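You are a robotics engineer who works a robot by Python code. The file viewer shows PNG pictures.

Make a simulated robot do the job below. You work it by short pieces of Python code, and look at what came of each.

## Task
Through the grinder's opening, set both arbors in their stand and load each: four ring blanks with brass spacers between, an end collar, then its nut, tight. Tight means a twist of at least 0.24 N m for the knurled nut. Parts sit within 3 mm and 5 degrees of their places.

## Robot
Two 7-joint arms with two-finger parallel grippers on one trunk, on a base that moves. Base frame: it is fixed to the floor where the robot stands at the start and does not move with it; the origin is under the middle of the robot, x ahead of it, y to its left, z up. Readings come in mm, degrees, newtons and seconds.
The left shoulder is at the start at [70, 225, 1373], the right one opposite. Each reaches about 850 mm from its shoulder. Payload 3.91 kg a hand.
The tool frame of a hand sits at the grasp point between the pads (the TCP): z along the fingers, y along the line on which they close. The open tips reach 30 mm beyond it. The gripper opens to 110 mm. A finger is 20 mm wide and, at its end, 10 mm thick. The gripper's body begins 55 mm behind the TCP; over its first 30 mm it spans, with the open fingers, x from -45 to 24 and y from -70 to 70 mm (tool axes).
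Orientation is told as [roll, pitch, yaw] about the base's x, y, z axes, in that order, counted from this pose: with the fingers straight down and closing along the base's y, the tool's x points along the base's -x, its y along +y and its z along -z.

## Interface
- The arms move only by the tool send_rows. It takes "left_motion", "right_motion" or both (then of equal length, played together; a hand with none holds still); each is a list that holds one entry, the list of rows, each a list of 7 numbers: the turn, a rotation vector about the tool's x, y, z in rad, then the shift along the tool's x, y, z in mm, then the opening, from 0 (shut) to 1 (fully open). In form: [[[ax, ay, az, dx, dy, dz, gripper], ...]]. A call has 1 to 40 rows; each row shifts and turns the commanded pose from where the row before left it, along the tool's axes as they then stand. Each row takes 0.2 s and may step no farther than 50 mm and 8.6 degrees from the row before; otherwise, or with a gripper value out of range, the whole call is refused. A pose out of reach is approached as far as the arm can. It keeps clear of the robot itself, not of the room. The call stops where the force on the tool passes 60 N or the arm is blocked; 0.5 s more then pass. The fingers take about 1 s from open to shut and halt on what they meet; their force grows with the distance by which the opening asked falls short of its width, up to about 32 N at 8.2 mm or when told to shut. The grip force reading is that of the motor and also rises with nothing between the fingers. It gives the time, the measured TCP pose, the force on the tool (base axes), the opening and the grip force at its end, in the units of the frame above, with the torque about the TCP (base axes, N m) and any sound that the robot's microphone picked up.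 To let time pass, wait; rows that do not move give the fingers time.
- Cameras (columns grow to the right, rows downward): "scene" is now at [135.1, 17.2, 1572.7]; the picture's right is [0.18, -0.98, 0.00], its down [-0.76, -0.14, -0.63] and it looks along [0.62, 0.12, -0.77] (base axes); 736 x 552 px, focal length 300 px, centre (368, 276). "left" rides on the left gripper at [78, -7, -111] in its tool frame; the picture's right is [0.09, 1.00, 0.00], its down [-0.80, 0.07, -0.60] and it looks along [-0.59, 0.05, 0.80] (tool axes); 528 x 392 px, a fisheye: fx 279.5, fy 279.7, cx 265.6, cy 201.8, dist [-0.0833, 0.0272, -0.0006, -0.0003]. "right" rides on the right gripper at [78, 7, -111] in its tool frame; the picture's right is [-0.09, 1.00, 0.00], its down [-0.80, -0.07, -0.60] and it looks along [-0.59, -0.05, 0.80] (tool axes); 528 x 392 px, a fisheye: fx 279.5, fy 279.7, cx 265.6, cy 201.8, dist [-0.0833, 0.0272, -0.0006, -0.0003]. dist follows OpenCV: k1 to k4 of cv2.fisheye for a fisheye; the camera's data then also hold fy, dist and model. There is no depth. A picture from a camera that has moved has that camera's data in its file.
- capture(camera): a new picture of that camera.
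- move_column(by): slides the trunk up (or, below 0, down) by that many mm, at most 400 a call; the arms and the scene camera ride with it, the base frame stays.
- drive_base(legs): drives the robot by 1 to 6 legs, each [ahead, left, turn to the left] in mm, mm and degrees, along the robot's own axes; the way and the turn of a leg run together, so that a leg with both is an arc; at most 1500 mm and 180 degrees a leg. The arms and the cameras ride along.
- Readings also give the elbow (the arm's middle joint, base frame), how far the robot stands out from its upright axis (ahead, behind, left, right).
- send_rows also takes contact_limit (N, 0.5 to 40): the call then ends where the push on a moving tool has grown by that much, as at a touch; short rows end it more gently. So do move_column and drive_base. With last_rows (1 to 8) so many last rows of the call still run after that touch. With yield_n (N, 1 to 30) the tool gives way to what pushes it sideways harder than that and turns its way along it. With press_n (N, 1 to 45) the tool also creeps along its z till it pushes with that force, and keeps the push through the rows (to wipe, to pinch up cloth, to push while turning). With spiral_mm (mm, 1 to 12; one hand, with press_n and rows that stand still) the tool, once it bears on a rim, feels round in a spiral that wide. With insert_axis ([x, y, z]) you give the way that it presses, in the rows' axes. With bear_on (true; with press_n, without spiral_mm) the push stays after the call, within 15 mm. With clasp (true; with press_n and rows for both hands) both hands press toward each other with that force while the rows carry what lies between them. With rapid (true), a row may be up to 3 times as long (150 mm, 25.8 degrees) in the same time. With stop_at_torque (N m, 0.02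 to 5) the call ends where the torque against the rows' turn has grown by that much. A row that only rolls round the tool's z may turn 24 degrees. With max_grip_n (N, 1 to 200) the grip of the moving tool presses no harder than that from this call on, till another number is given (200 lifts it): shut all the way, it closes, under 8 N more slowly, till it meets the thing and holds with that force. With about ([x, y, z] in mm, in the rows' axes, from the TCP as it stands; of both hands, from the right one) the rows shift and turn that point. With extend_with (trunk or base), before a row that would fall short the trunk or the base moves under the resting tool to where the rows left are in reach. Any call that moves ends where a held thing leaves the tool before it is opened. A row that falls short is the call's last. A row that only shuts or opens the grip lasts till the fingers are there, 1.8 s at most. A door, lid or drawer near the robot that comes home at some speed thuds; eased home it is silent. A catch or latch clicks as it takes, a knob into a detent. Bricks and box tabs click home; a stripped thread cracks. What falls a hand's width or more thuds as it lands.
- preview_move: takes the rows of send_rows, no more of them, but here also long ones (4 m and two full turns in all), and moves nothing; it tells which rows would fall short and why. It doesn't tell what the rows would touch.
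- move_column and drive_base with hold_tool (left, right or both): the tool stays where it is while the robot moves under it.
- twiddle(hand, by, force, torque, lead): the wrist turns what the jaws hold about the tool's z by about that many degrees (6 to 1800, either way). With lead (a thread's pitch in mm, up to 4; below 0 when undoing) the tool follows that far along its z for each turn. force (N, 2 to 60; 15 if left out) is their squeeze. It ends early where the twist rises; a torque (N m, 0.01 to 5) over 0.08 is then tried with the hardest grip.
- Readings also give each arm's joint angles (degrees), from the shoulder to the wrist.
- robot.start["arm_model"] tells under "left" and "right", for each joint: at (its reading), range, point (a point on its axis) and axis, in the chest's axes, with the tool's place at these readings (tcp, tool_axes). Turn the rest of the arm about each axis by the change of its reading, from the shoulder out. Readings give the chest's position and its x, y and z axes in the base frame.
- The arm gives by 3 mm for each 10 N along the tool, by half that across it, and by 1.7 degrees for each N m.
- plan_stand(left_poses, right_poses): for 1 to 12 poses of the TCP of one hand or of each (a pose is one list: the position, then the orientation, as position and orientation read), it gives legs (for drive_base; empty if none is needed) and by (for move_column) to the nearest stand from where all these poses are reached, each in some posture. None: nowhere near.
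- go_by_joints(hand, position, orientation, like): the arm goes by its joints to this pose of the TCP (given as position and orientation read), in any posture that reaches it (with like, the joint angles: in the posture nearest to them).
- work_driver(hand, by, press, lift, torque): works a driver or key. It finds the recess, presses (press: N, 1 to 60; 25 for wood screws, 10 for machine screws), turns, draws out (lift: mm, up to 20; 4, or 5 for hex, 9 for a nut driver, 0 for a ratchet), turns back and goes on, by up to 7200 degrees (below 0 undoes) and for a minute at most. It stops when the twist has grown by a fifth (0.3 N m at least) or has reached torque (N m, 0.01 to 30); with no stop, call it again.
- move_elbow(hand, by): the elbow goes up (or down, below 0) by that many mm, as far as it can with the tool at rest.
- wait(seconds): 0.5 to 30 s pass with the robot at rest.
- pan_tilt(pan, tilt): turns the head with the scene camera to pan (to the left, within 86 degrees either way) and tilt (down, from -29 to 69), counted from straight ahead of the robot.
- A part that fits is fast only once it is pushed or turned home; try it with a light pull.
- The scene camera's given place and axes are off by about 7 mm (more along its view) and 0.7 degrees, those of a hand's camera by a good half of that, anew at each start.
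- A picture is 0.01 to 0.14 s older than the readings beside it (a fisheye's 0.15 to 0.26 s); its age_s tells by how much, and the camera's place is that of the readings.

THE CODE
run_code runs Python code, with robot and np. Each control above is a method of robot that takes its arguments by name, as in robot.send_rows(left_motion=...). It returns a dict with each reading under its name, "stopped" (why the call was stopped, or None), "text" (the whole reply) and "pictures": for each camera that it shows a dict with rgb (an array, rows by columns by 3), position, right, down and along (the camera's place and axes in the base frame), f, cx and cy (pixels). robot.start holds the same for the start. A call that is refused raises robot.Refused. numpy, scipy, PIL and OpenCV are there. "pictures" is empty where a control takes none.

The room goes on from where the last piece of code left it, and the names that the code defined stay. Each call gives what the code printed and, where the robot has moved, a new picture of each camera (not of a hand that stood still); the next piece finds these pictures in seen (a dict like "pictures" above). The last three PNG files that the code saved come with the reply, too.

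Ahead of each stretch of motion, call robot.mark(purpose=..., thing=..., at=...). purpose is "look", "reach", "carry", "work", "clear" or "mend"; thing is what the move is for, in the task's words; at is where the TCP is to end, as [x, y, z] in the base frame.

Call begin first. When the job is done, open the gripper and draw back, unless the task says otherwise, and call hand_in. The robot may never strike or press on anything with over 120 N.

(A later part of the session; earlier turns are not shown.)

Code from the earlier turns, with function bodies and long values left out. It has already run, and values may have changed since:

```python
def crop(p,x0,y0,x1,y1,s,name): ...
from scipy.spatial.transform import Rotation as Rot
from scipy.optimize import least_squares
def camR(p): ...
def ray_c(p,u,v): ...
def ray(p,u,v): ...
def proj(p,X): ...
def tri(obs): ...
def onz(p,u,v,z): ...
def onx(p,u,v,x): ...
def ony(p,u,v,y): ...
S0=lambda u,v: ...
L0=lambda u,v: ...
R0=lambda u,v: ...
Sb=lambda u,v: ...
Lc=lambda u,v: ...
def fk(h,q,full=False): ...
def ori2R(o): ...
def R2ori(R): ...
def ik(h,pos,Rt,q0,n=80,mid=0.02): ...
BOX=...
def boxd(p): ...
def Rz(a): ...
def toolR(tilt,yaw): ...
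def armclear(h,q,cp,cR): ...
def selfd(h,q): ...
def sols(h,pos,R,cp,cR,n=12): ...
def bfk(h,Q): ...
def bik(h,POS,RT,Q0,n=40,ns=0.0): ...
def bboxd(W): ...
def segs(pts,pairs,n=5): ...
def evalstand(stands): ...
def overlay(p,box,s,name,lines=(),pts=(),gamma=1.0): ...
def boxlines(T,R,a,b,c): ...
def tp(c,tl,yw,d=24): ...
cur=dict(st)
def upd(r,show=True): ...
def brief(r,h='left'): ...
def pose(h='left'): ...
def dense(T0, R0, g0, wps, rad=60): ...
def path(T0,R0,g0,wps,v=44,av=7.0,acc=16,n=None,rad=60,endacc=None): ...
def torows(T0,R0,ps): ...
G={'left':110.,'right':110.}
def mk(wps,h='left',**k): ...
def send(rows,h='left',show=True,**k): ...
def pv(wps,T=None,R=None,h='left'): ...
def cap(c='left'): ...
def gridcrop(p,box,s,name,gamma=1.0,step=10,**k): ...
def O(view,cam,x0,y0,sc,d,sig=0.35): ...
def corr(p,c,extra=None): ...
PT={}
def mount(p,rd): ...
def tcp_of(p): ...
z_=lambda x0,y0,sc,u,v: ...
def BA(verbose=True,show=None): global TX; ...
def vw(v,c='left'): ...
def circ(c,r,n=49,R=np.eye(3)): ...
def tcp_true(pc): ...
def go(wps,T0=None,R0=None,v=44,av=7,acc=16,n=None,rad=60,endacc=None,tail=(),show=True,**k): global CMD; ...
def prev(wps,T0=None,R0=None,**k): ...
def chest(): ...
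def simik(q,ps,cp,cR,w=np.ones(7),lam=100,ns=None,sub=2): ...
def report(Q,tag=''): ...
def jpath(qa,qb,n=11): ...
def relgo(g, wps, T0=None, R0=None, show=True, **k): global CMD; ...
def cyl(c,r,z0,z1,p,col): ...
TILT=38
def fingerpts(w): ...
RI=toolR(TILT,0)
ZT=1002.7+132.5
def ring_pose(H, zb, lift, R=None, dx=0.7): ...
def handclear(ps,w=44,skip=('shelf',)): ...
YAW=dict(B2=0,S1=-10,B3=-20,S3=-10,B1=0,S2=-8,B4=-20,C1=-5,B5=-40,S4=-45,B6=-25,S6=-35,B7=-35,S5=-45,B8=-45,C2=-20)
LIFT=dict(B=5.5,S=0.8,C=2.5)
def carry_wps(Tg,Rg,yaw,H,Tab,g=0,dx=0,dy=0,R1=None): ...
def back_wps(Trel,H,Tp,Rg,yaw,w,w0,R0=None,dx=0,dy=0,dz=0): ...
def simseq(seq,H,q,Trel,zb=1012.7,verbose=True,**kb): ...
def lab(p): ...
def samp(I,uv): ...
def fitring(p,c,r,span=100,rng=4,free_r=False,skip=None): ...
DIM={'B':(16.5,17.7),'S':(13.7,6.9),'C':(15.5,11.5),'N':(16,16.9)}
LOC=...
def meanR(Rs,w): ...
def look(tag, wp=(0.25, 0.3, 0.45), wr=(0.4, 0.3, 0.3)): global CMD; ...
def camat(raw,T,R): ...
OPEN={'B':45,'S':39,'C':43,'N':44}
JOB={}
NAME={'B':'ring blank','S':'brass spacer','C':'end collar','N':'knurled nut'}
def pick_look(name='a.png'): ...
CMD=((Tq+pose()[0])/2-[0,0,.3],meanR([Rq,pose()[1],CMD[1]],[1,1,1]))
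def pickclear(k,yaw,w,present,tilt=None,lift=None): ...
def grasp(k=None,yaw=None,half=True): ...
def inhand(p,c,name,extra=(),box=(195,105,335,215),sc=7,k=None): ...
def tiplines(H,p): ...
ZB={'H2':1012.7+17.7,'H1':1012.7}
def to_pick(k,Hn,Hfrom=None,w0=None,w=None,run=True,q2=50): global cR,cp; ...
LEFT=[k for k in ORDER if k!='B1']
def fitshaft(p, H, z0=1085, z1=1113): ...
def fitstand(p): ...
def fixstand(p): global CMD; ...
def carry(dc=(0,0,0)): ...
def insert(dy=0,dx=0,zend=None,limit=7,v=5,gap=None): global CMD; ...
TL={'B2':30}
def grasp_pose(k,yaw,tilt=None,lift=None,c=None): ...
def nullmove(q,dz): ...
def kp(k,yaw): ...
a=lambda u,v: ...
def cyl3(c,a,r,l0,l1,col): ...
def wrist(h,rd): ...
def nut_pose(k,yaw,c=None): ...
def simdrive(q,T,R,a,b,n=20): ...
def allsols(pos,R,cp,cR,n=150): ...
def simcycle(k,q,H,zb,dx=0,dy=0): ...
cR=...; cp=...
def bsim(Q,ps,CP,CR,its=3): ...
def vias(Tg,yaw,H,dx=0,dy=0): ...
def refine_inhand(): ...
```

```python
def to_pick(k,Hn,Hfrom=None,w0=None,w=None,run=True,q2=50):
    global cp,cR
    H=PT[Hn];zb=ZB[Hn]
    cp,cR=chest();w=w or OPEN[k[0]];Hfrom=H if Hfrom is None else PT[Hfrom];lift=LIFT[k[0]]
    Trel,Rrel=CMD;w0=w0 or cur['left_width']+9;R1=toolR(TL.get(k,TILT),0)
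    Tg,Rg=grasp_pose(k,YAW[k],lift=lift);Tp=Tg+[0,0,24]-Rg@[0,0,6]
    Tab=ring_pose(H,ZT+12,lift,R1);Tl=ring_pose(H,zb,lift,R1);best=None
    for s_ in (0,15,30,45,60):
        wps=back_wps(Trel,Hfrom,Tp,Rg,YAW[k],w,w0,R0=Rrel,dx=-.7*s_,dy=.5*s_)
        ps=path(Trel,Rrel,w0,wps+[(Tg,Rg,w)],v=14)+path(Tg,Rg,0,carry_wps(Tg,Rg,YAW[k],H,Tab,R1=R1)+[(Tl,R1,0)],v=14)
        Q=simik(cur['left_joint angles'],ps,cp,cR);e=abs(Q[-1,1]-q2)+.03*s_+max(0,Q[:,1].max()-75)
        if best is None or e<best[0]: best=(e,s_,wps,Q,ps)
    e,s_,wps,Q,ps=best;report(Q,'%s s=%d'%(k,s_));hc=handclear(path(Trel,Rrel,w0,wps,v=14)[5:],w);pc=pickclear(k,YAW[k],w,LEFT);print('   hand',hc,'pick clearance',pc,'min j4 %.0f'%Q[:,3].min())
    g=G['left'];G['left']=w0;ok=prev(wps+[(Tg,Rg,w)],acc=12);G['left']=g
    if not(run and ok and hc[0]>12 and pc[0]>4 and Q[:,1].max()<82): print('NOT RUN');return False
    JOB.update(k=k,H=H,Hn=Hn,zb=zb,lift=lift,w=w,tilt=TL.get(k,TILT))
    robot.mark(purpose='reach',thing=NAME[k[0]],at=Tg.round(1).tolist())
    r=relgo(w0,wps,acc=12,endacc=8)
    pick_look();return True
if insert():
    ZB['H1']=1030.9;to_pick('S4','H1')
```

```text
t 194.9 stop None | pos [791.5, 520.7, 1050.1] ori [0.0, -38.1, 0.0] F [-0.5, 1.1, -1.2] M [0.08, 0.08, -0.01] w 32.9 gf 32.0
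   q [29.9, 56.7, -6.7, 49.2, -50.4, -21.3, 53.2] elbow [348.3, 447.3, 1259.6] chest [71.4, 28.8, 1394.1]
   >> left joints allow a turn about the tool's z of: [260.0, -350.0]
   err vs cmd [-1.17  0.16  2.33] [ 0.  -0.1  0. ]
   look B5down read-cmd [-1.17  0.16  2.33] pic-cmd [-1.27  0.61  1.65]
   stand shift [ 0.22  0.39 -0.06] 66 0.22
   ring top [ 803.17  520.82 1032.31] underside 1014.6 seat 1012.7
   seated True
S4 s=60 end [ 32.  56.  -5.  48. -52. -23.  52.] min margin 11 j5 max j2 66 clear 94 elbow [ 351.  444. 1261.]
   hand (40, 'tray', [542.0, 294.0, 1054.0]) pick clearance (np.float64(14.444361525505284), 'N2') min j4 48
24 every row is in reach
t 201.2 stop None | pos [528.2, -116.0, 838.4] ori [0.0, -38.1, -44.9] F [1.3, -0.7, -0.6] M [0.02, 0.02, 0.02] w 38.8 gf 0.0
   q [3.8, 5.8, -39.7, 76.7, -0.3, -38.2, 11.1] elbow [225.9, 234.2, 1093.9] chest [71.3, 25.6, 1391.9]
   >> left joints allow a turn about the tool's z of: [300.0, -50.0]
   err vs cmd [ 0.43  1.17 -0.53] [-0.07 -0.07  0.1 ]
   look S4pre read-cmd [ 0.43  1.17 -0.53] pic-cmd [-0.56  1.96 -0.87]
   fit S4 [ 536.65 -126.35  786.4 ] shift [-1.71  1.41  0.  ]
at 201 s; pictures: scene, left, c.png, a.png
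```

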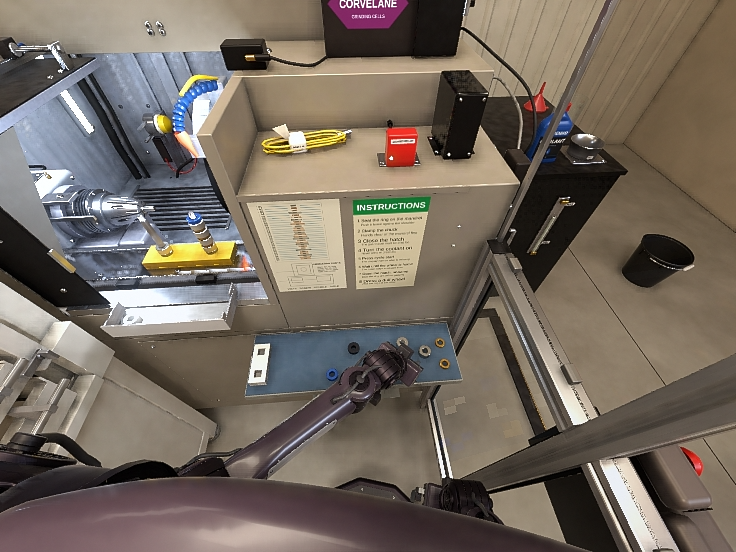

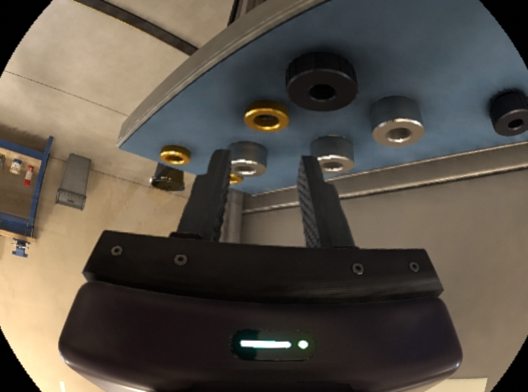

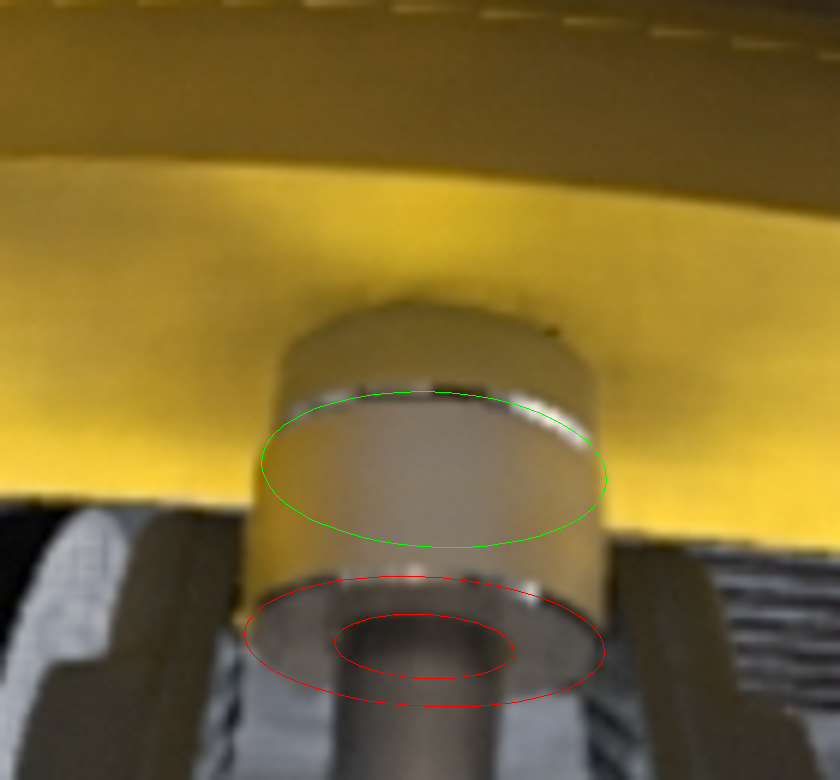

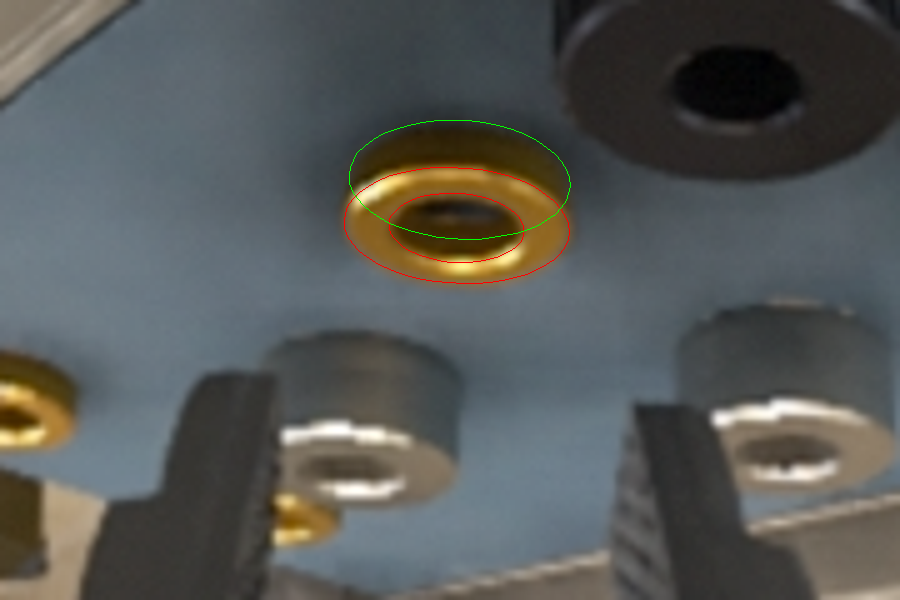

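```python
def fitshelf(p,ks,name=None):
    ob=[];L=[]
    for k in ks:
        uv=proj(p,LOC[k])[0]
        c,_=fitring(p,LOC[k],DIM[k[0]][0],rng=3.5,span=85);ob.append((k,proj(p,c)[0]));L.append((circ(c,DIM[k[0]][0]),'red'));print('     ',k,(c-LOC[k])[:2])
    def f(x):
        q=dict(p);q['position']=p['position']+x[:3];Rn=Rot.from_rotvec(np.radians(x[3:])).as_matrix()@camR(p);q['right'],q['down'],q['along']=Rn.T
        return np.r_[np.concatenate([(proj(q,LOC[k])[0]-uv)/.7 for k,uv in ob]),x[:3]/.8,x[3:]/.15]
    so=least_squares(f,np.zeros(6),loss='soft_l1');print('   camera off',so.x,'res',so.fun[:-6].round(1))
    if name: overlay(p,(130,30,450,200),4.5,name,L,gamma=.7)
    return so.x
p=camat(cap(),*CMD);x=fitshelf(p,['S4','N2','B6','S6'],'a.png')
```

```text
S4 [-1.7   1.42]
      N2 [-1.25  0.86]
      B6 [-2.57  0.25]
      S6 [-1.3   2.82]
   camera off [-0.01 -0.01  1.02 -0.02 -0.06  0.  ] res [ 0.2  0.3 -0.5 -0.   0.7  0.2 -0.3 -0.1]
at 201 s; pictures: a.png
```

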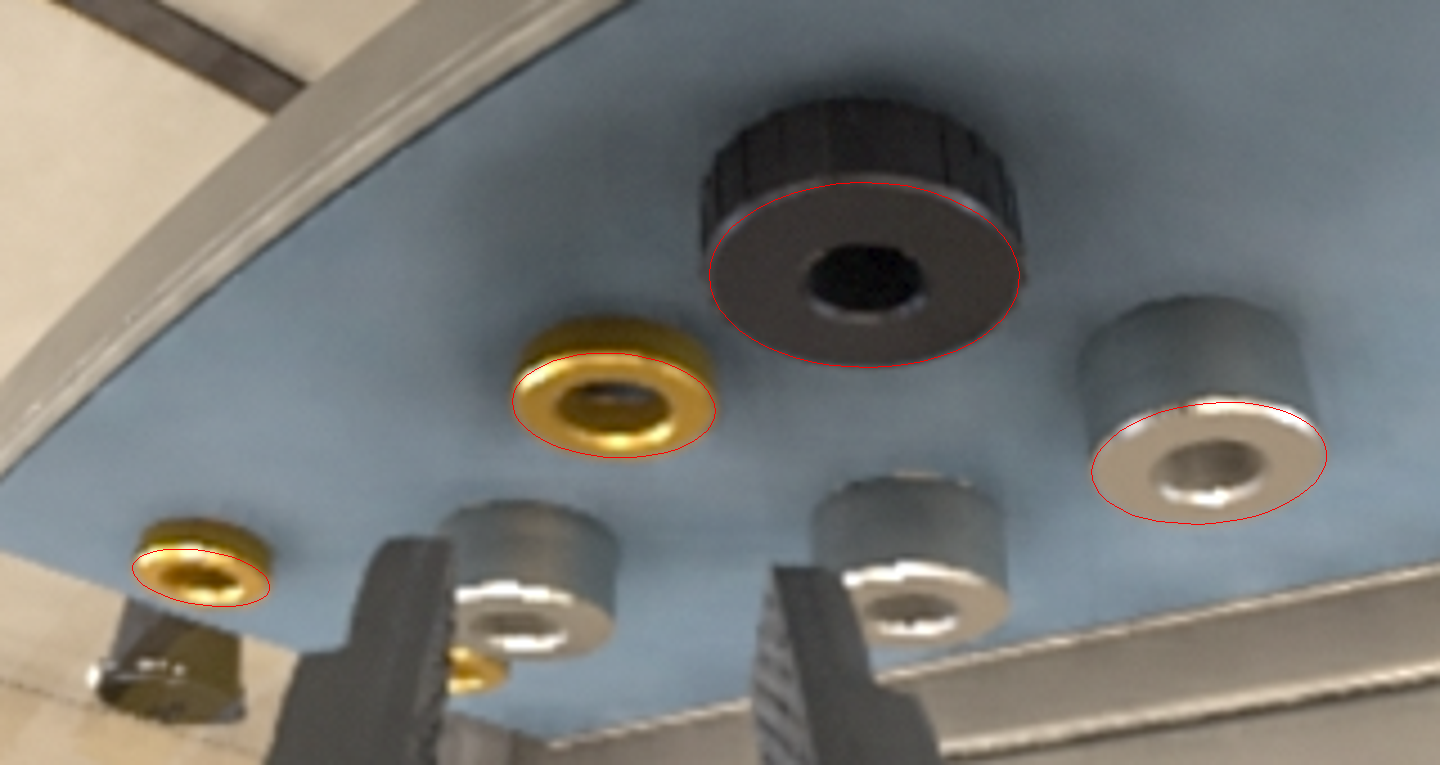

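```python
def applyshelf(x):
    global CMD
    CMD=(CMD[0]+x[:3],Rot.from_rotvec(np.radians(x[3:])).as_matrix()@CMD[1]);k=JOB['k']
    JOB['c']=fitring(camat(cap(),*CMD),LOC[k],DIM[k[0]][0],rng=3)[0];print('   refit',JOB['c']-LOC[k])
applyshelf(x)
if grasp() and carry(): refine_inhand()
```

```text
refit [-0.21  0.12  0.  ]
t 203.2 stop None | pos [531.1, -120.9, 809.7] ori [0.1, -37.9, -45.2] F [-0.7, -0.8, 3.1] M [-0.04, 0.04, -0.01] w 26.9 gf 32.2
   q [6.1, 3.6, -40.1, 68.5, 0.0, -33.5, 10.7] elbow [235.8, 223.7, 1095.0] chest [70.9, 25.7, 1392.0]
   >> left joints allow a turn about the tool's z of: [300.0, -40.0]
   err vs cmd [ 0.85 -1.16 -0.5 ] [ 0.13  0.01 -0.14]
   look S4grip read-cmd [ 0.85 -1.16 -0.5 ] pic-cmd [ 0.83 -0.15  0.3 ]
   grip ok True
   hand (46, 'stack', [728.0, 473.0, 1172.0])
27 every row is in reach
t 209.3 stop None | pos [795.7, 518.2, 1174.9] ori [-0.1, -37.8, 0.1] F [-0.1, -0.5, -0.5] M [0.0, -0.02, 0.02] w 26.9 gf 31.6
   q [42.1, 62.2, -5.8, 54.1, -67.0, -28.6, 61.9] elbow [359.2, 459.9, 1304.2] chest [71.7, 28.5, 1392.7]
   >> left joints allow a turn about the tool's z of: [250.0, -360.0]
   err vs cmd [ 1.97 -2.67 -0.97] [-0.08  0.2   0.04]
   look S4above read-cmd [ 1.97 -2.67 -0.97] pic-cmd [ 1.71  0.19 -0.24]
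   stand shift [-0.53  0.18  0.69] 62 0.15
   in hand 2.0 [0.6  0.03 0.61]
at 209 s; pictures: scene, left, b.png
```

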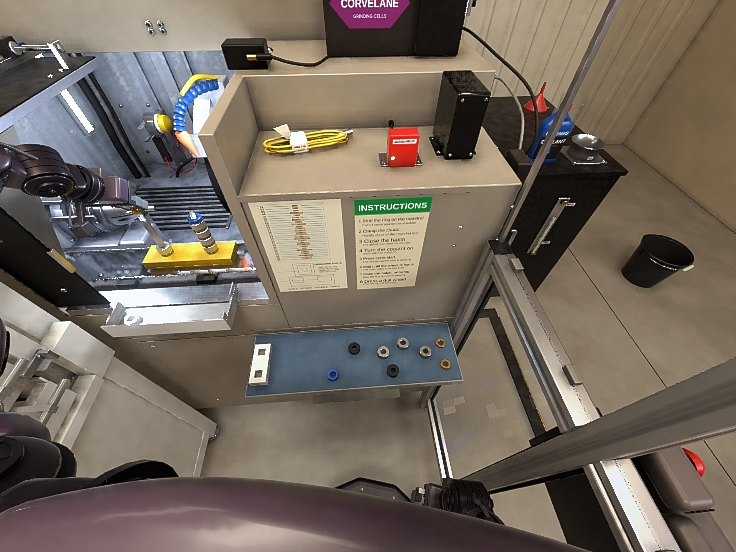

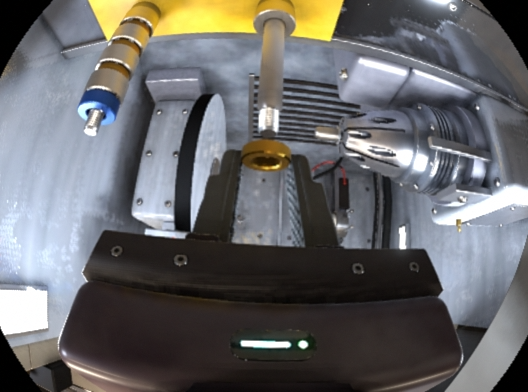

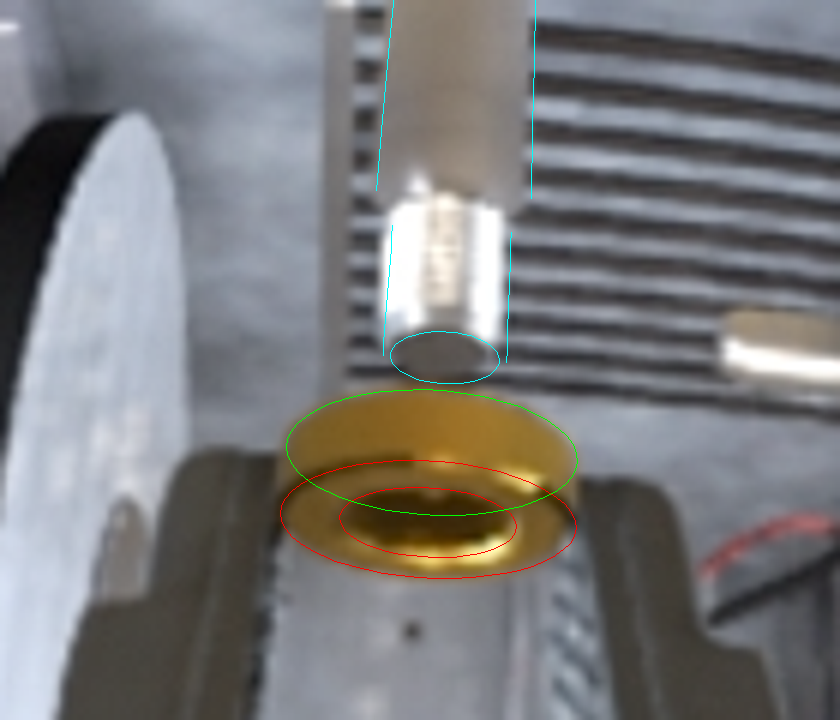

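```python
def autofix(ks):
    p=camat(cap(),*CMD);x=fitshelf(p,ks)
    if np.abs(x[:3]).max()<2: applyshelf(x*.7)
    return np.linalg.norm(JOB['c']-LOC[JOB['k']])<2.5
if insert(dy=-0.4):
    ZB['H1']=1038.6
    if to_pick('B6','H1') and np.linalg.norm(JOB['c']-LOC['B6'])<3 and grasp() and carry(): refine_inhand()
```

```text
t 214.6 stop None | pos [793.1, 518.6, 1062.5] ori [0.0, -37.8, 0.0] F [0.3, 1.2, 0.2] M [0.05, -0.02, -0.02] w 26.9 gf 32.5
   q [30.7, 57.9, -7.0, 50.2, -52.2, -21.6, 54.9] elbow [348.9, 447.0, 1266.0] chest [71.8, 28.7, 1392.7]
   >> left joints allow a turn about the tool's z of: [260.0, -350.0]
   err vs cmd [-0.03 -1.95  0.54] [0.  0.2 0. ]
   look S4down read-cmd [-0.03 -1.95  0.54] pic-cmd [ 0.71 -0.16 -0.26]
   stand shift [ 1.72 -0.3  -0.93] 72 0.47
   ring top [ 802.86  520.5  1039.76] underside 1032.9 seat 1030.9
   seated True
B6 s=60 end [ 32.  56.  -3.  49. -54. -25.  52.] min margin 9 j5 max j2 67 clear 93 elbow [ 351.  445. 1261.]
   hand (38, 'tray', [543.0, 290.0, 1051.0]) pick clearance (np.float64(10.98333378411918), 'N2') min j4 49
22 every row is in reach
t 220.9 stop None | pos [564.1, -48.9, 840.3] ori [0.0, -38.1, -29.9] F [0.7, 0.6, 0.0] M [0.0, 0.01, -0.03] w 44.8 gf 0.0
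   q [1.9, 10.0, -37.1, 80.2, 7.3, -40.1, 17.7] elbow [226.3, 261.1, 1096.0] chest [70.0, 24.6, 1392.8]
   >> left joints allow a turn about the tool's z of: [310.0, -60.0]
   err vs cmd [ 0.09 -0.22 -3.23] [-0.05 -0.09  0.1 ]
   look B6pre read-cmd [ 0.09 -0.22 -3.23] pic-cmd [-0.71  0.61 -2.74]
   fit B6 [576.95 -56.51 797.2 ] shift [-0.03 -0.34  0.  ]
t 223.1 stop None | pos [567.5, -50.4, 815.2] ori [0.0, -38.0, -30.4] F [0.6, 0.3, 1.4] M [0.01, -0.04, 0.05] w 33.1 gf 31.8
   q [3.6, 8.4, -37.1, 73.4, 6.6, -35.6, 17.8] elbow [230.5, 247.5, 1094.3] chest [69.9, 24.7, 1392.8]
   >> left joints allow a turn about the tool's z of: [310.0, -60.0]
   err vs cmd [0.38 0.43 0.4 ] [ 0.   0.  -0.4]
   look B6grip read-cmd [0.38 0.43 0.4 ] pic-cmd [-0.14  2.68 -0.47]
   grip ok True
   hand (46, 'tray', [589.0, 279.0, 1062.0])
25 every row is in reach
t 228.6 stop None | pos [792.3, 519.5, 1180.5] ori [0.1, -38.1, -0.1] F [-0.2, -0.4, -1.8] M [0.01, 0.0, 0.01] w 33.1 gf 32.5
   q [41.3, 63.6, -6.5, 56.3, -67.5, -27.6, 64.2] elbow [355.3, 464.3, 1303.8] chest [71.7, 28.5, 1391.5]
   >> left joints allow a turn about the tool's z of: [250.0, -360.0]
   err vs cmd [-0.1  -1.37  0.09] [ 0.08 -0.1  -0.04]
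   look B6above read-cmd [-0.1  -1.37  0.09] pic-cmd [ 0.12 -1.37  0.76]
   stand shift [-0.52 -0.6   0.3 ] 64 0.46
   in hand 1.3 [0.39 0.02 0.35]
at 229 s; pictures: scene, left, c.png, a.png, b.png
```

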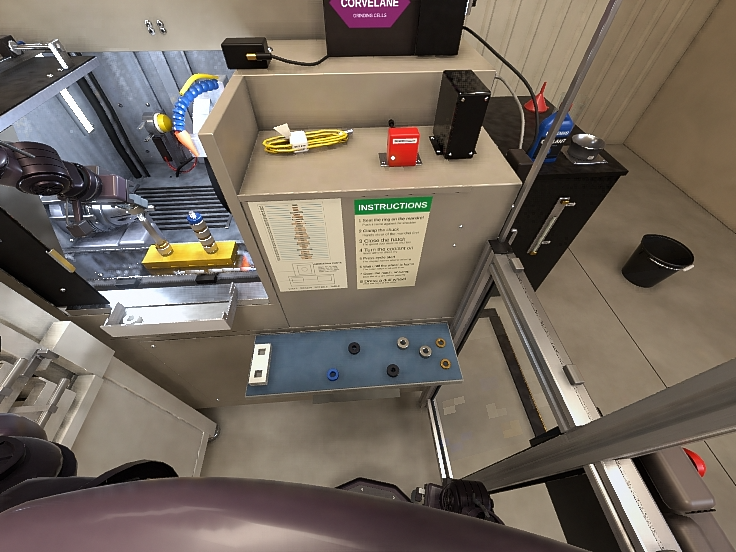

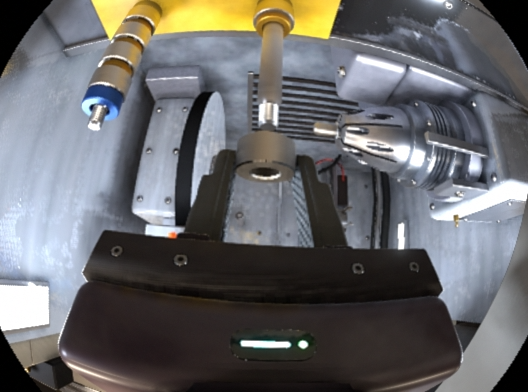

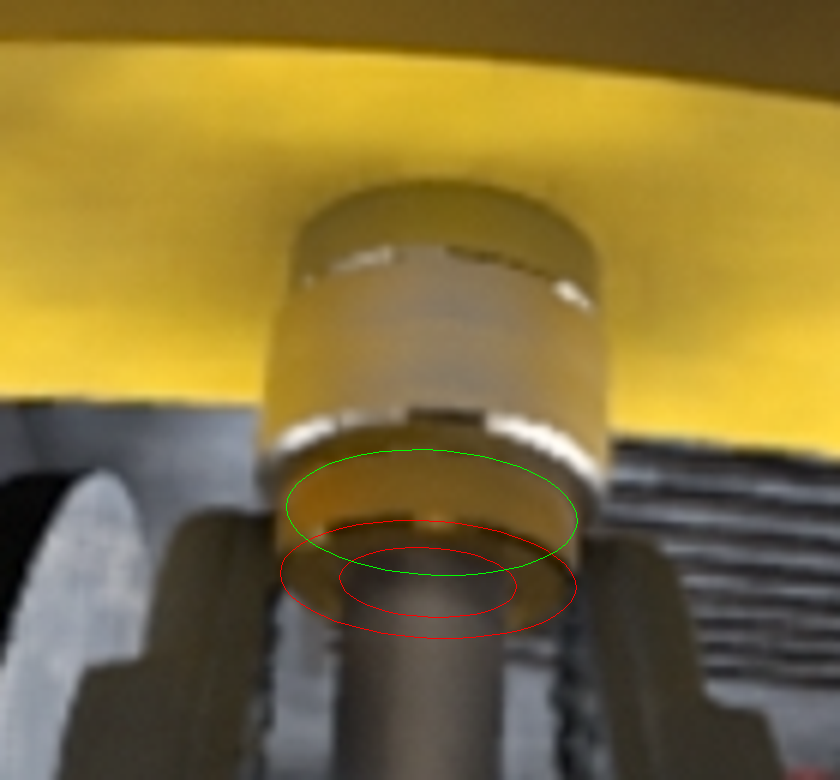

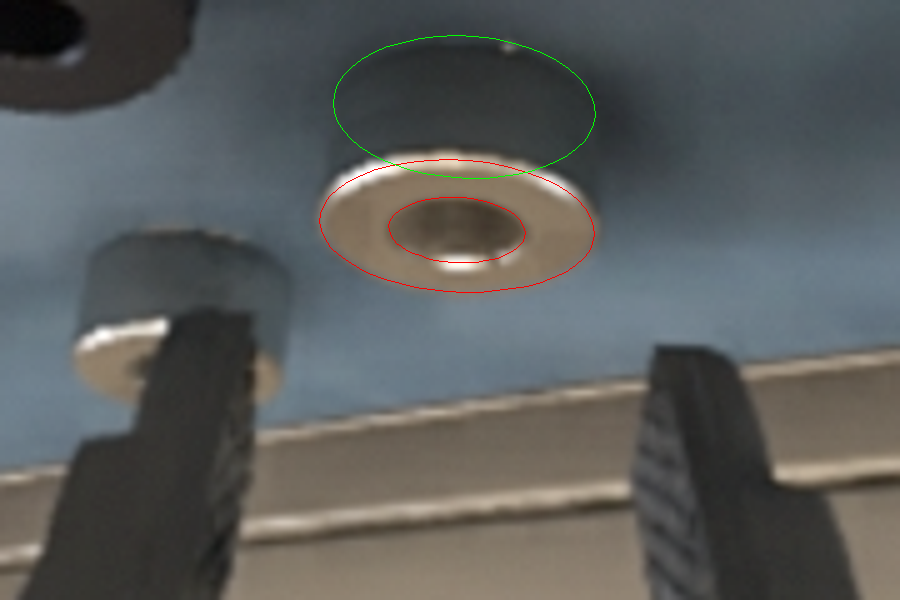

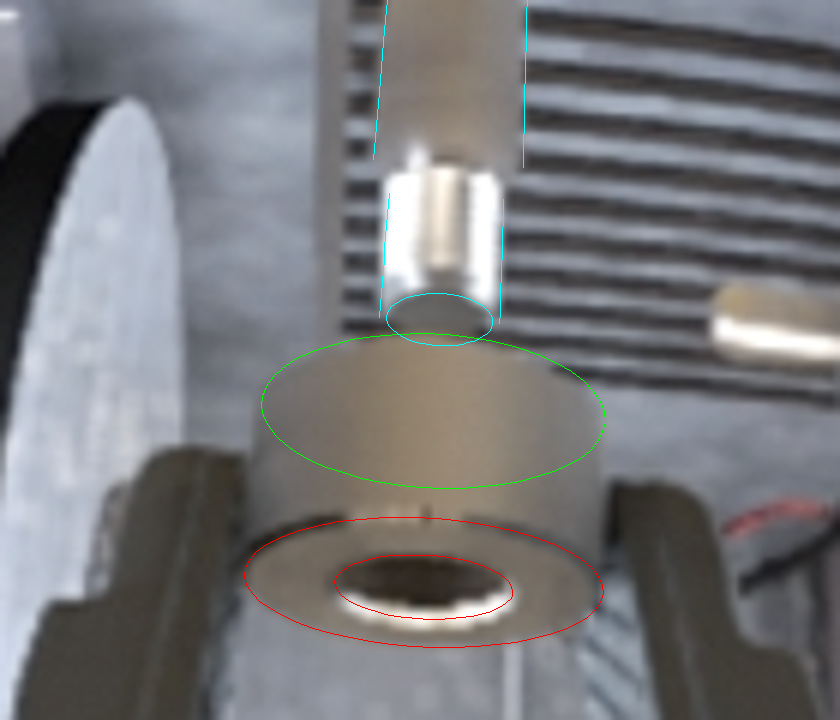

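```python
if insert():
    ZB['H1']=1056.6
    if to_pick('S6','H1'):
        x=fitshelf(camat(cap(),*CMD),['S6','B8','S5'],'b.png')
```

```text
t 233.6 stop None | pos [791.1, 520.0, 1075.9] ori [0.2, -38.1, 0.0] F [0.6, 0.7, -1.1] M [-0.03, -0.02, 0.0] w 33.1 gf 32.3
   q [30.2, 59.6, -7.6, 52.8, -53.1, -21.4, 57.8] elbow [341.0, 455.2, 1268.8] chest [71.6, 28.6, 1391.5]
   >> left joints allow a turn about the tool's z of: [260.0, -350.0]
   err vs cmd [-0.91 -0.55  2.04] [ 0.16 -0.1   0.12]
   look B6down read-cmd [-0.91 -0.55  2.04] pic-cmd [-1.52  0.19  1.25]
   stand shift [0.06 0.8  0.06] 70 0.21
   ring top [ 803.32  520.04 1057.83] underside 1040.1 seat 1038.6
   seated True
S6 s=60 end [ 33.  57.  -3.  50. -56. -26.  53.] min margin 9 j5 max j2 69 clear 93 elbow [ 351.  448. 1264.]
   hand (34, 'fence', [523.0, -219.0, 839.0]) pick clearance (np.float64(12.25646441625623), 'B8') min j4 47
26 every row is in reach
t 241.0 stop None | pos [523.1, -218.6, 838.7] ori [0.2, -37.9, -45.2] F [0.2, -0.4, -0.5] M [-0.03, -0.06, 0.03] w 39.3 gf 0.2
   q [16.3, -6.0, -51.5, 57.9, 6.1, -37.2, 17.5] elbow [272.4, 160.3, 1112.2] chest [70.4, 24.8, 1394.0]
   >> left joints allow a turn about the tool's z of: [310.0, 0.0]
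   err vs cmd [-0.21  0.13 -0.23] [ 0.18 -0.04 -0.08]
   look S6pre read-cmd [-0.21  0.13 -0.23] pic-cmd [0.05 0.43 0.28]
   fit S6 [ 534.21 -233.43  786.4 ] shift [ 0.3  -4.11  0.  ]
      S6 [ 0.3  -4.03]
      B8 [ 0.83 -3.59]
      S5 [ 0.6  -3.34]
   camera off [ 0.28  2.77 -0.47  0.06  0.01  0.07] res [ 0.7 -0.2  0.3 -0.3 -0.5  0.3]
at 241 s; pictures: scene, left, c.png, a.png, b.png
```

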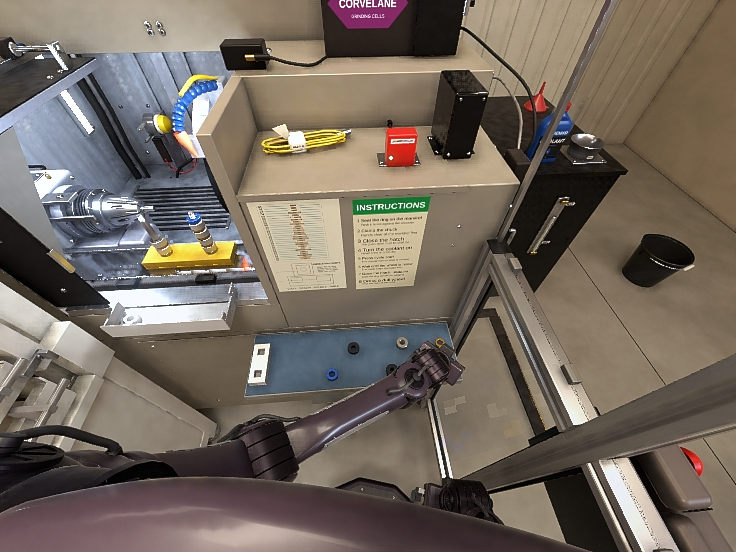

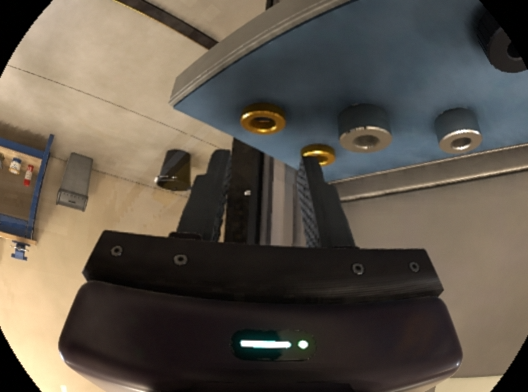

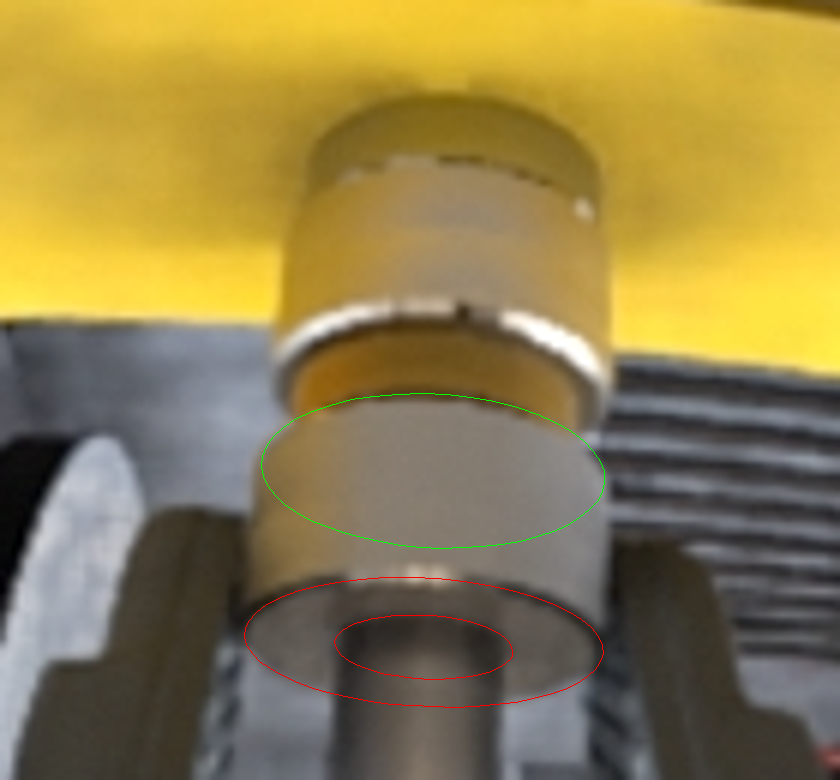

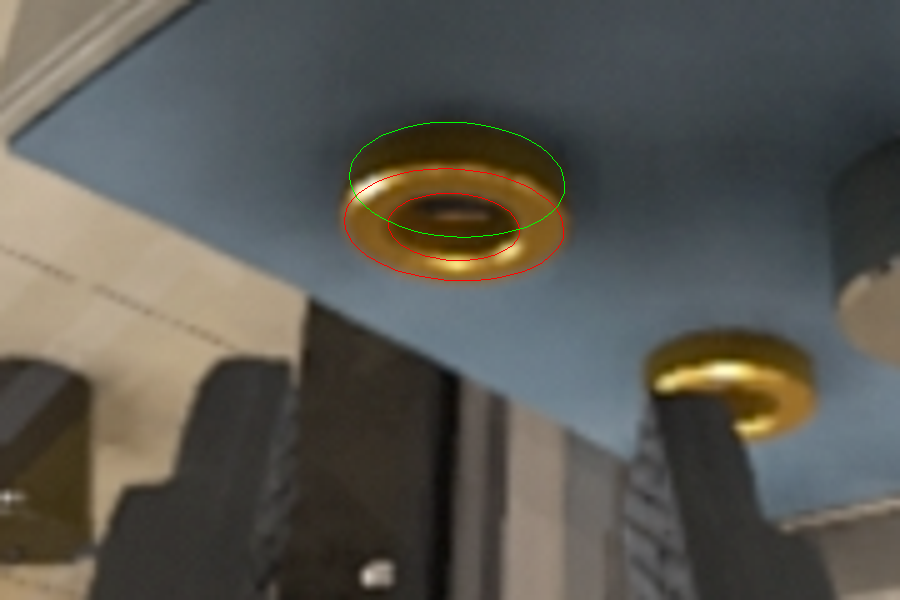

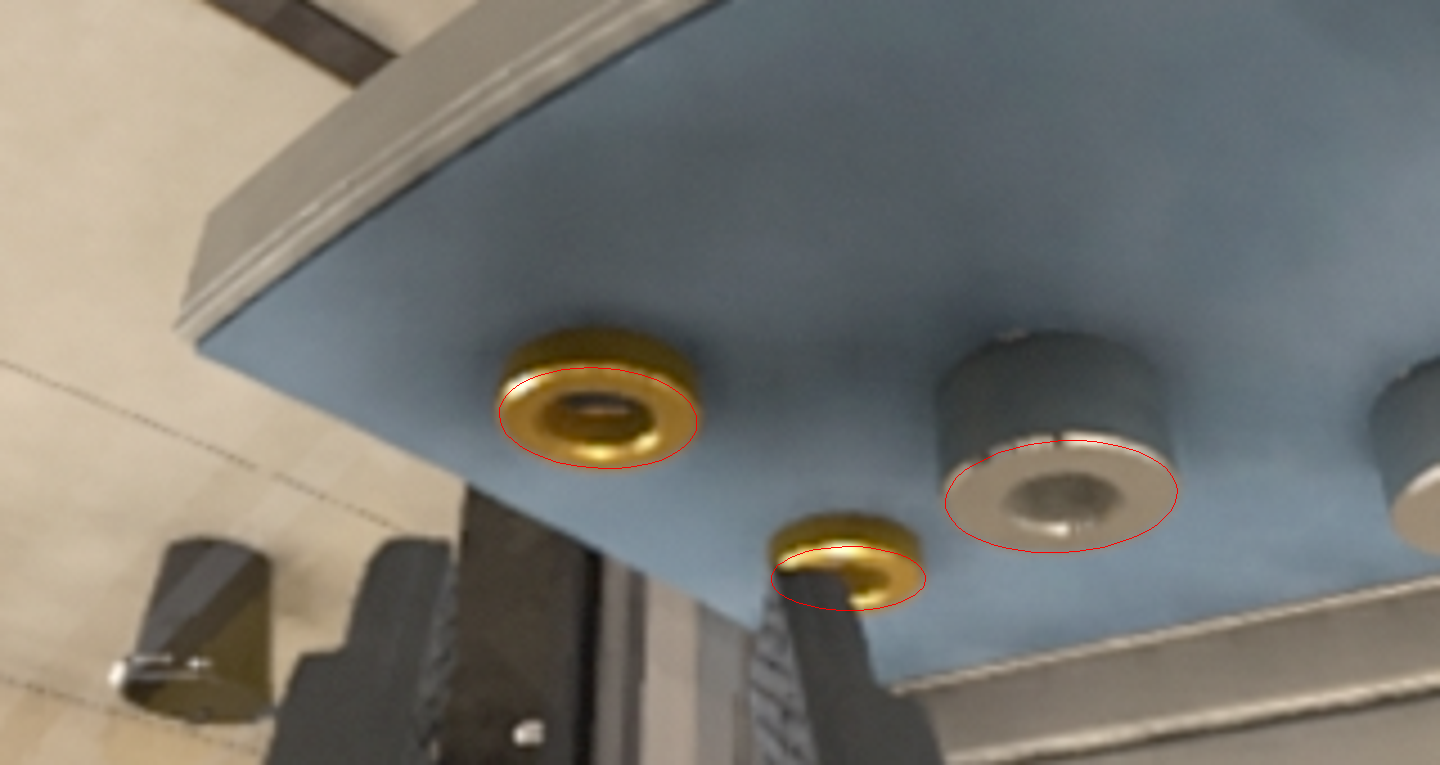

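```python
for k in ('S6','B8','S5'): LOC[k]=LOC[k]+[0.1,-3.3,0]
LOC['B7']=LOC['B7']+[0,-1.5,0]
if grasp() and carry(): refine_inhand()
```

```text
t 243.4 stop None | pos [526.5, -225.3, 809.6] ori [-0.1, -38.0, -44.9] F [-0.1, -0.1, 0.2] M [0.0, -0.02, 0.01] w 26.6 gf 31.8
   q [24.0, -6.2, -62.5, 47.2, 2.9, -31.5, 33.1] elbow [304.5, 146.0, 1123.7] chest [70.6, 24.5, 1393.8]
   >> left joints allow a turn about the tool's z of: [310.0, 0.0]
   err vs cmd [ 0.52 -0.11 -0.6 ] [-0.06  0.06  0.04]
   look S6grip read-cmd [ 0.52 -0.11 -0.6 ] pic-cmd [0.84 1.08 0.62]
   grip ok True
   hand (46, 'stack', [728.0, 473.0, 1172.0])
28 every row is in reach
t 250.0 stop None | pos [791.6, 521.9, 1175.0] ori [-0.2, -37.9, 0.3] F [-0.1, -1.2, 0.3] M [-0.01, -0.01, -0.03] w 26.6 gf 32.0
   q [-51.1, 108.1, 31.7, 65.3, -36.6, 12.5, 104.8] elbow [343.4, 481.0, 1441.7] chest [71.0, 28.8, 1391.4]
   >> left joints allow a turn about the tool's z of: [340.0, -70.0]
   err vs cmd [-1.49  1.03 -1.01] [-0.16  0.1   0.18]
   look S6above read-cmd [-1.49  1.03 -1.01] pic-cmd [-1.05  0.6  -0.83]
   stand shift [-0.65  0.34  0.64] 66 0.43
   in hand -0.9 [-0.27 -0.01 -0.27]
at 250 s; pictures: scene, left, b.png
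```

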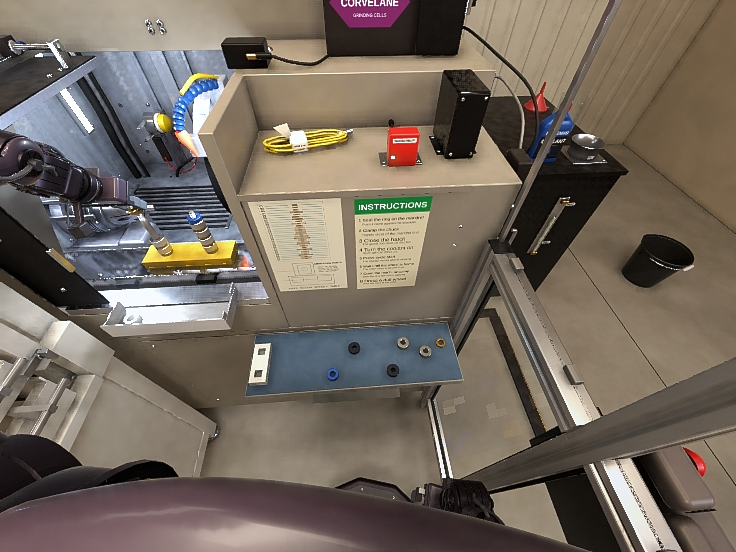

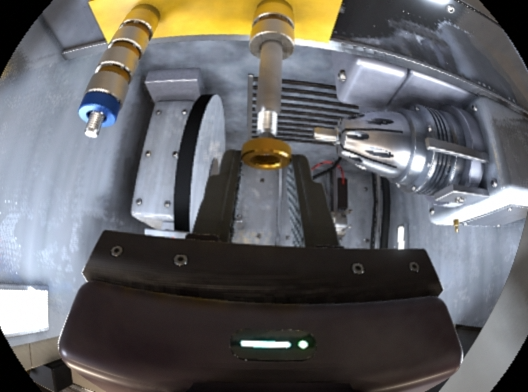

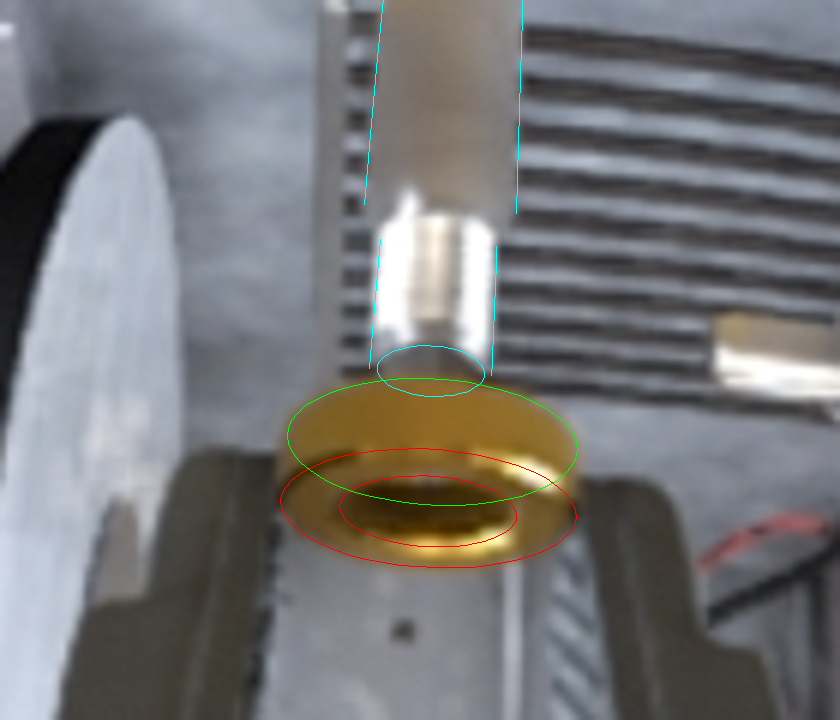

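```python
H=JOB['H'];f=lambda zb:np.array([H[0],H[1],zb+6.9])-JOB['R1']@JOB['ct']
if prev([(f(ZT+4),RI,0,2),(f(JOB['zb']),RI,0)],v=5,acc=4):
    ok=insert()
    if ok:
        ZB['H1']=1064.4;to_pick('B7','H1',run=False)
```

```text
19 every row is in reach
t 254.2 stop None | pos [792.2, 519.4, 1089.3] ori [-0.2, -37.9, 0.2] F [1.0, 0.3, 0.1] M [0.03, 0.0, 0.02] w 26.6 gf 31.5
   q [-62.6, 115.3, 18.6, 62.8, -13.5, 14.6, 120.3] elbow [378.4, 457.2, 1437.3] chest [71.3, 28.9, 1391.5]
   >> left joints allow a turn about the tool's z of: [330.0, -50.0]
   err vs cmd [-1.16 -1.19  0.62] [-0.16  0.1   0.08]
   look S6down read-cmd [-1.16 -1.19  0.62] pic-cmd [ 0.5  -0.35  0.7 ]
   stand shift [ 0.61  0.59 -0.42] 70 0.32
   ring top [ 803.55  519.73 1065.41] underside 1058.5 seat 1056.6
   seated True
B7 s=30 end [-62. 116.  18.  62. -14.  16. 121.] min margin 4 j1 max j2 116 clear 111 elbow [ 378.  458. 1440.]
   hand (31, 'low', [589.0, -109.0, 844.0]) pick clearance (np.float64(19.964418275592216), 'B8') min j4 60
23 every row is in reach
NOT RUN
at 254 s; pictures: scene, left, c.png
```

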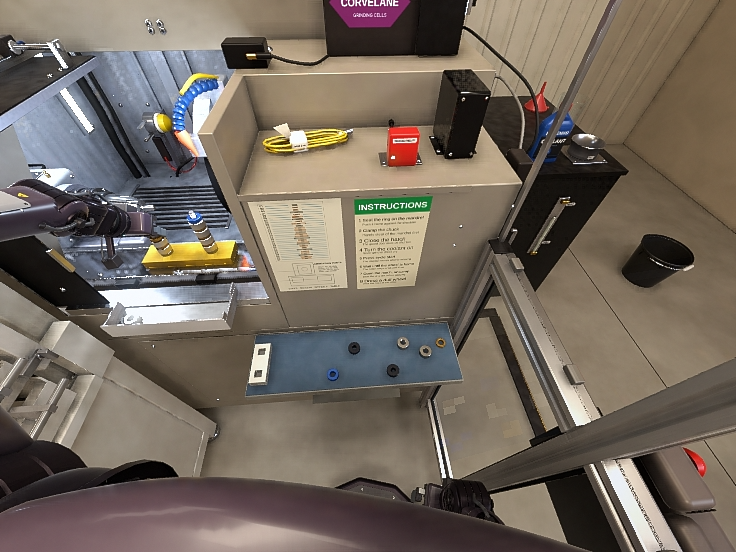

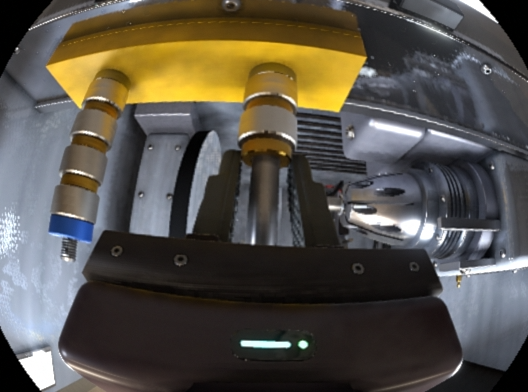

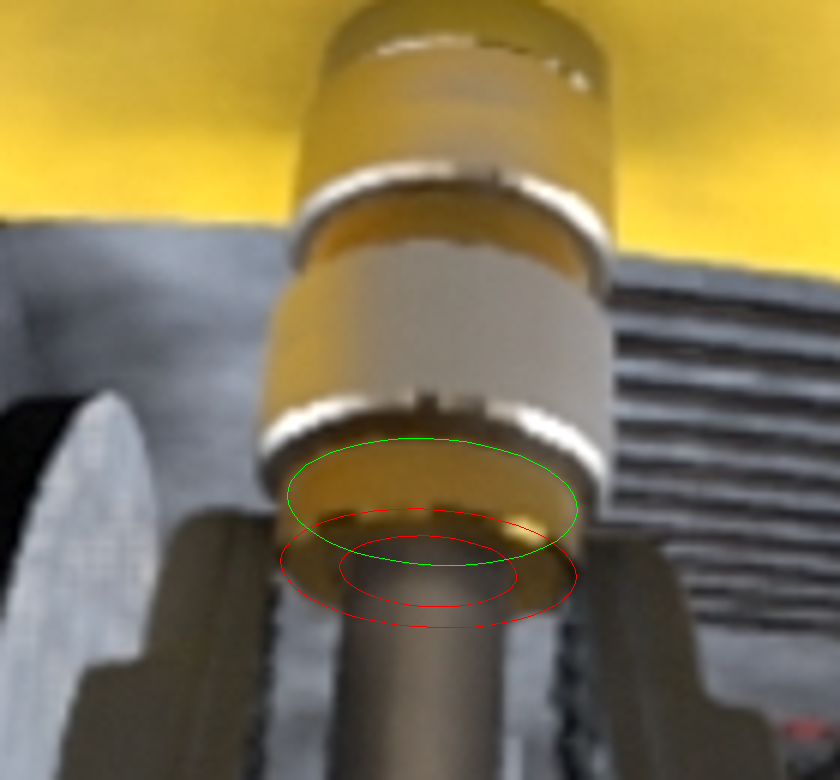

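```python
def to_pick(k,Hn,w0=None,w=None,run=True,ss=(30,15,45,0,60)):
    global cp,cR
    H=PT[Hn];zb=ZB[Hn]
    cp,cR=chest();w=w or OPEN[k[0]];lift=LIFT[k[0]]
    Trel,Rrel=CMD;w0=w0 or cur['left_width']+9;R1=toolR(TL.get(k,TILT),0)
    Tg,Rg=grasp_pose(k,YAW[k],lift=lift);Tp=Tg+[0,0,24]-Rg@[0,0,6]
    Tab=ring_pose(H,ZT+12,lift,R1);Tl=ring_pose(H,zb,lift,R1)
    for s_ in ss:
        wps=back_wps(Trel,H,Tp,Rg,YAW[k],w,w0,R0=Rrel,dx=-.7*s_,dy=.5*s_)
        Q1=simik(cur['left_joint angles'],path(Trel,Rrel,w0,wps+[(Tg,Rg,w)],v=14),cp,cR);Q2=simik(Q1[-1],path(Tg,Rg,0,carry_wps(Tg,Rg,YAW[k],H,Tab,R1=R1)+[(Tl,R1,0)],v=14),cp,cR)
        report(Q1,'%s s=%d pick'%(k,s_));report(Q2,'      place')
        g=G['left'];G['left']=w0;ok=prev(wps+[(Tg,Rg,w)],acc=12,endacc=8);G['left']=g
        if ok and Q1[-1,1]<60: break
    else: print('NOT RUN');return False
    hc=handclear(path(Trel,Rrel,w0,wps,v=14)[5:],w);pc=pickclear(k,YAW[k],w,LEFT);print('   hand',hc,'pick clearance',pc,'min j4 %.0f'%Q1[:,3].min())
    if not(run and hc[0]>12 and pc[0]>4): print('NOT RUN');return False
    JOB.update(k=k,H=H,Hn=Hn,zb=zb,lift=lift,w=w,tilt=TL.get(k,TILT))
    robot.mark(purpose='reach',thing=NAME[k[0]],at=Tg.round(1).tolist())
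    r=relgo(w0,wps,acc=12,endacc=8)
    pick_look();return True
to_pick('B7','H1')
```

```text
B7 s=30 pick end [ 27.  11. -66.  60.  -2. -34.  50.] min margin 5 j1 max j2 115 clear 112 elbow [ 337.  234. 1130.]
      place end [-62. 116.  18.  62. -14.  16. 121.] min margin 4 j1 max j2 116 clear 111 elbow [ 378.  458. 1440.]
24 every row is in reach
   hand (31, 'low', [589.0, -109.0, 844.0]) pick clearance (np.float64(19.964418275592216), 'B8') min j4 60
t 260.8 stop None | pos [586.8, -107.3, 840.6] ori [0.2, -37.8, -35.2] F [0.6, 0.6, 0.4] M [-0.04, 0.04, 0.0] w 45.3 gf 0.0
   q [15.1, 8.2, -47.2, 68.9, 1.4, -39.4, 28.0] elbow [285.3, 233.0, 1107.7] chest [70.7, 24.9, 1392.5]
   >> left joints allow a turn about the tool's z of: [310.0, -60.0]
   err vs cmd [-1.98  2.04 -2.93] [ 0.24  0.07 -0.08]
   look B7pre read-cmd [-1.98  2.04 -2.93] pic-cmd [-1.04  2.14 -2.01]
   fit B7 [ 602.2  -119.08  797.2 ] shift [ 1.15 -1.14  0.  ]
at 261 s; pictures: scene, left, a.png
```

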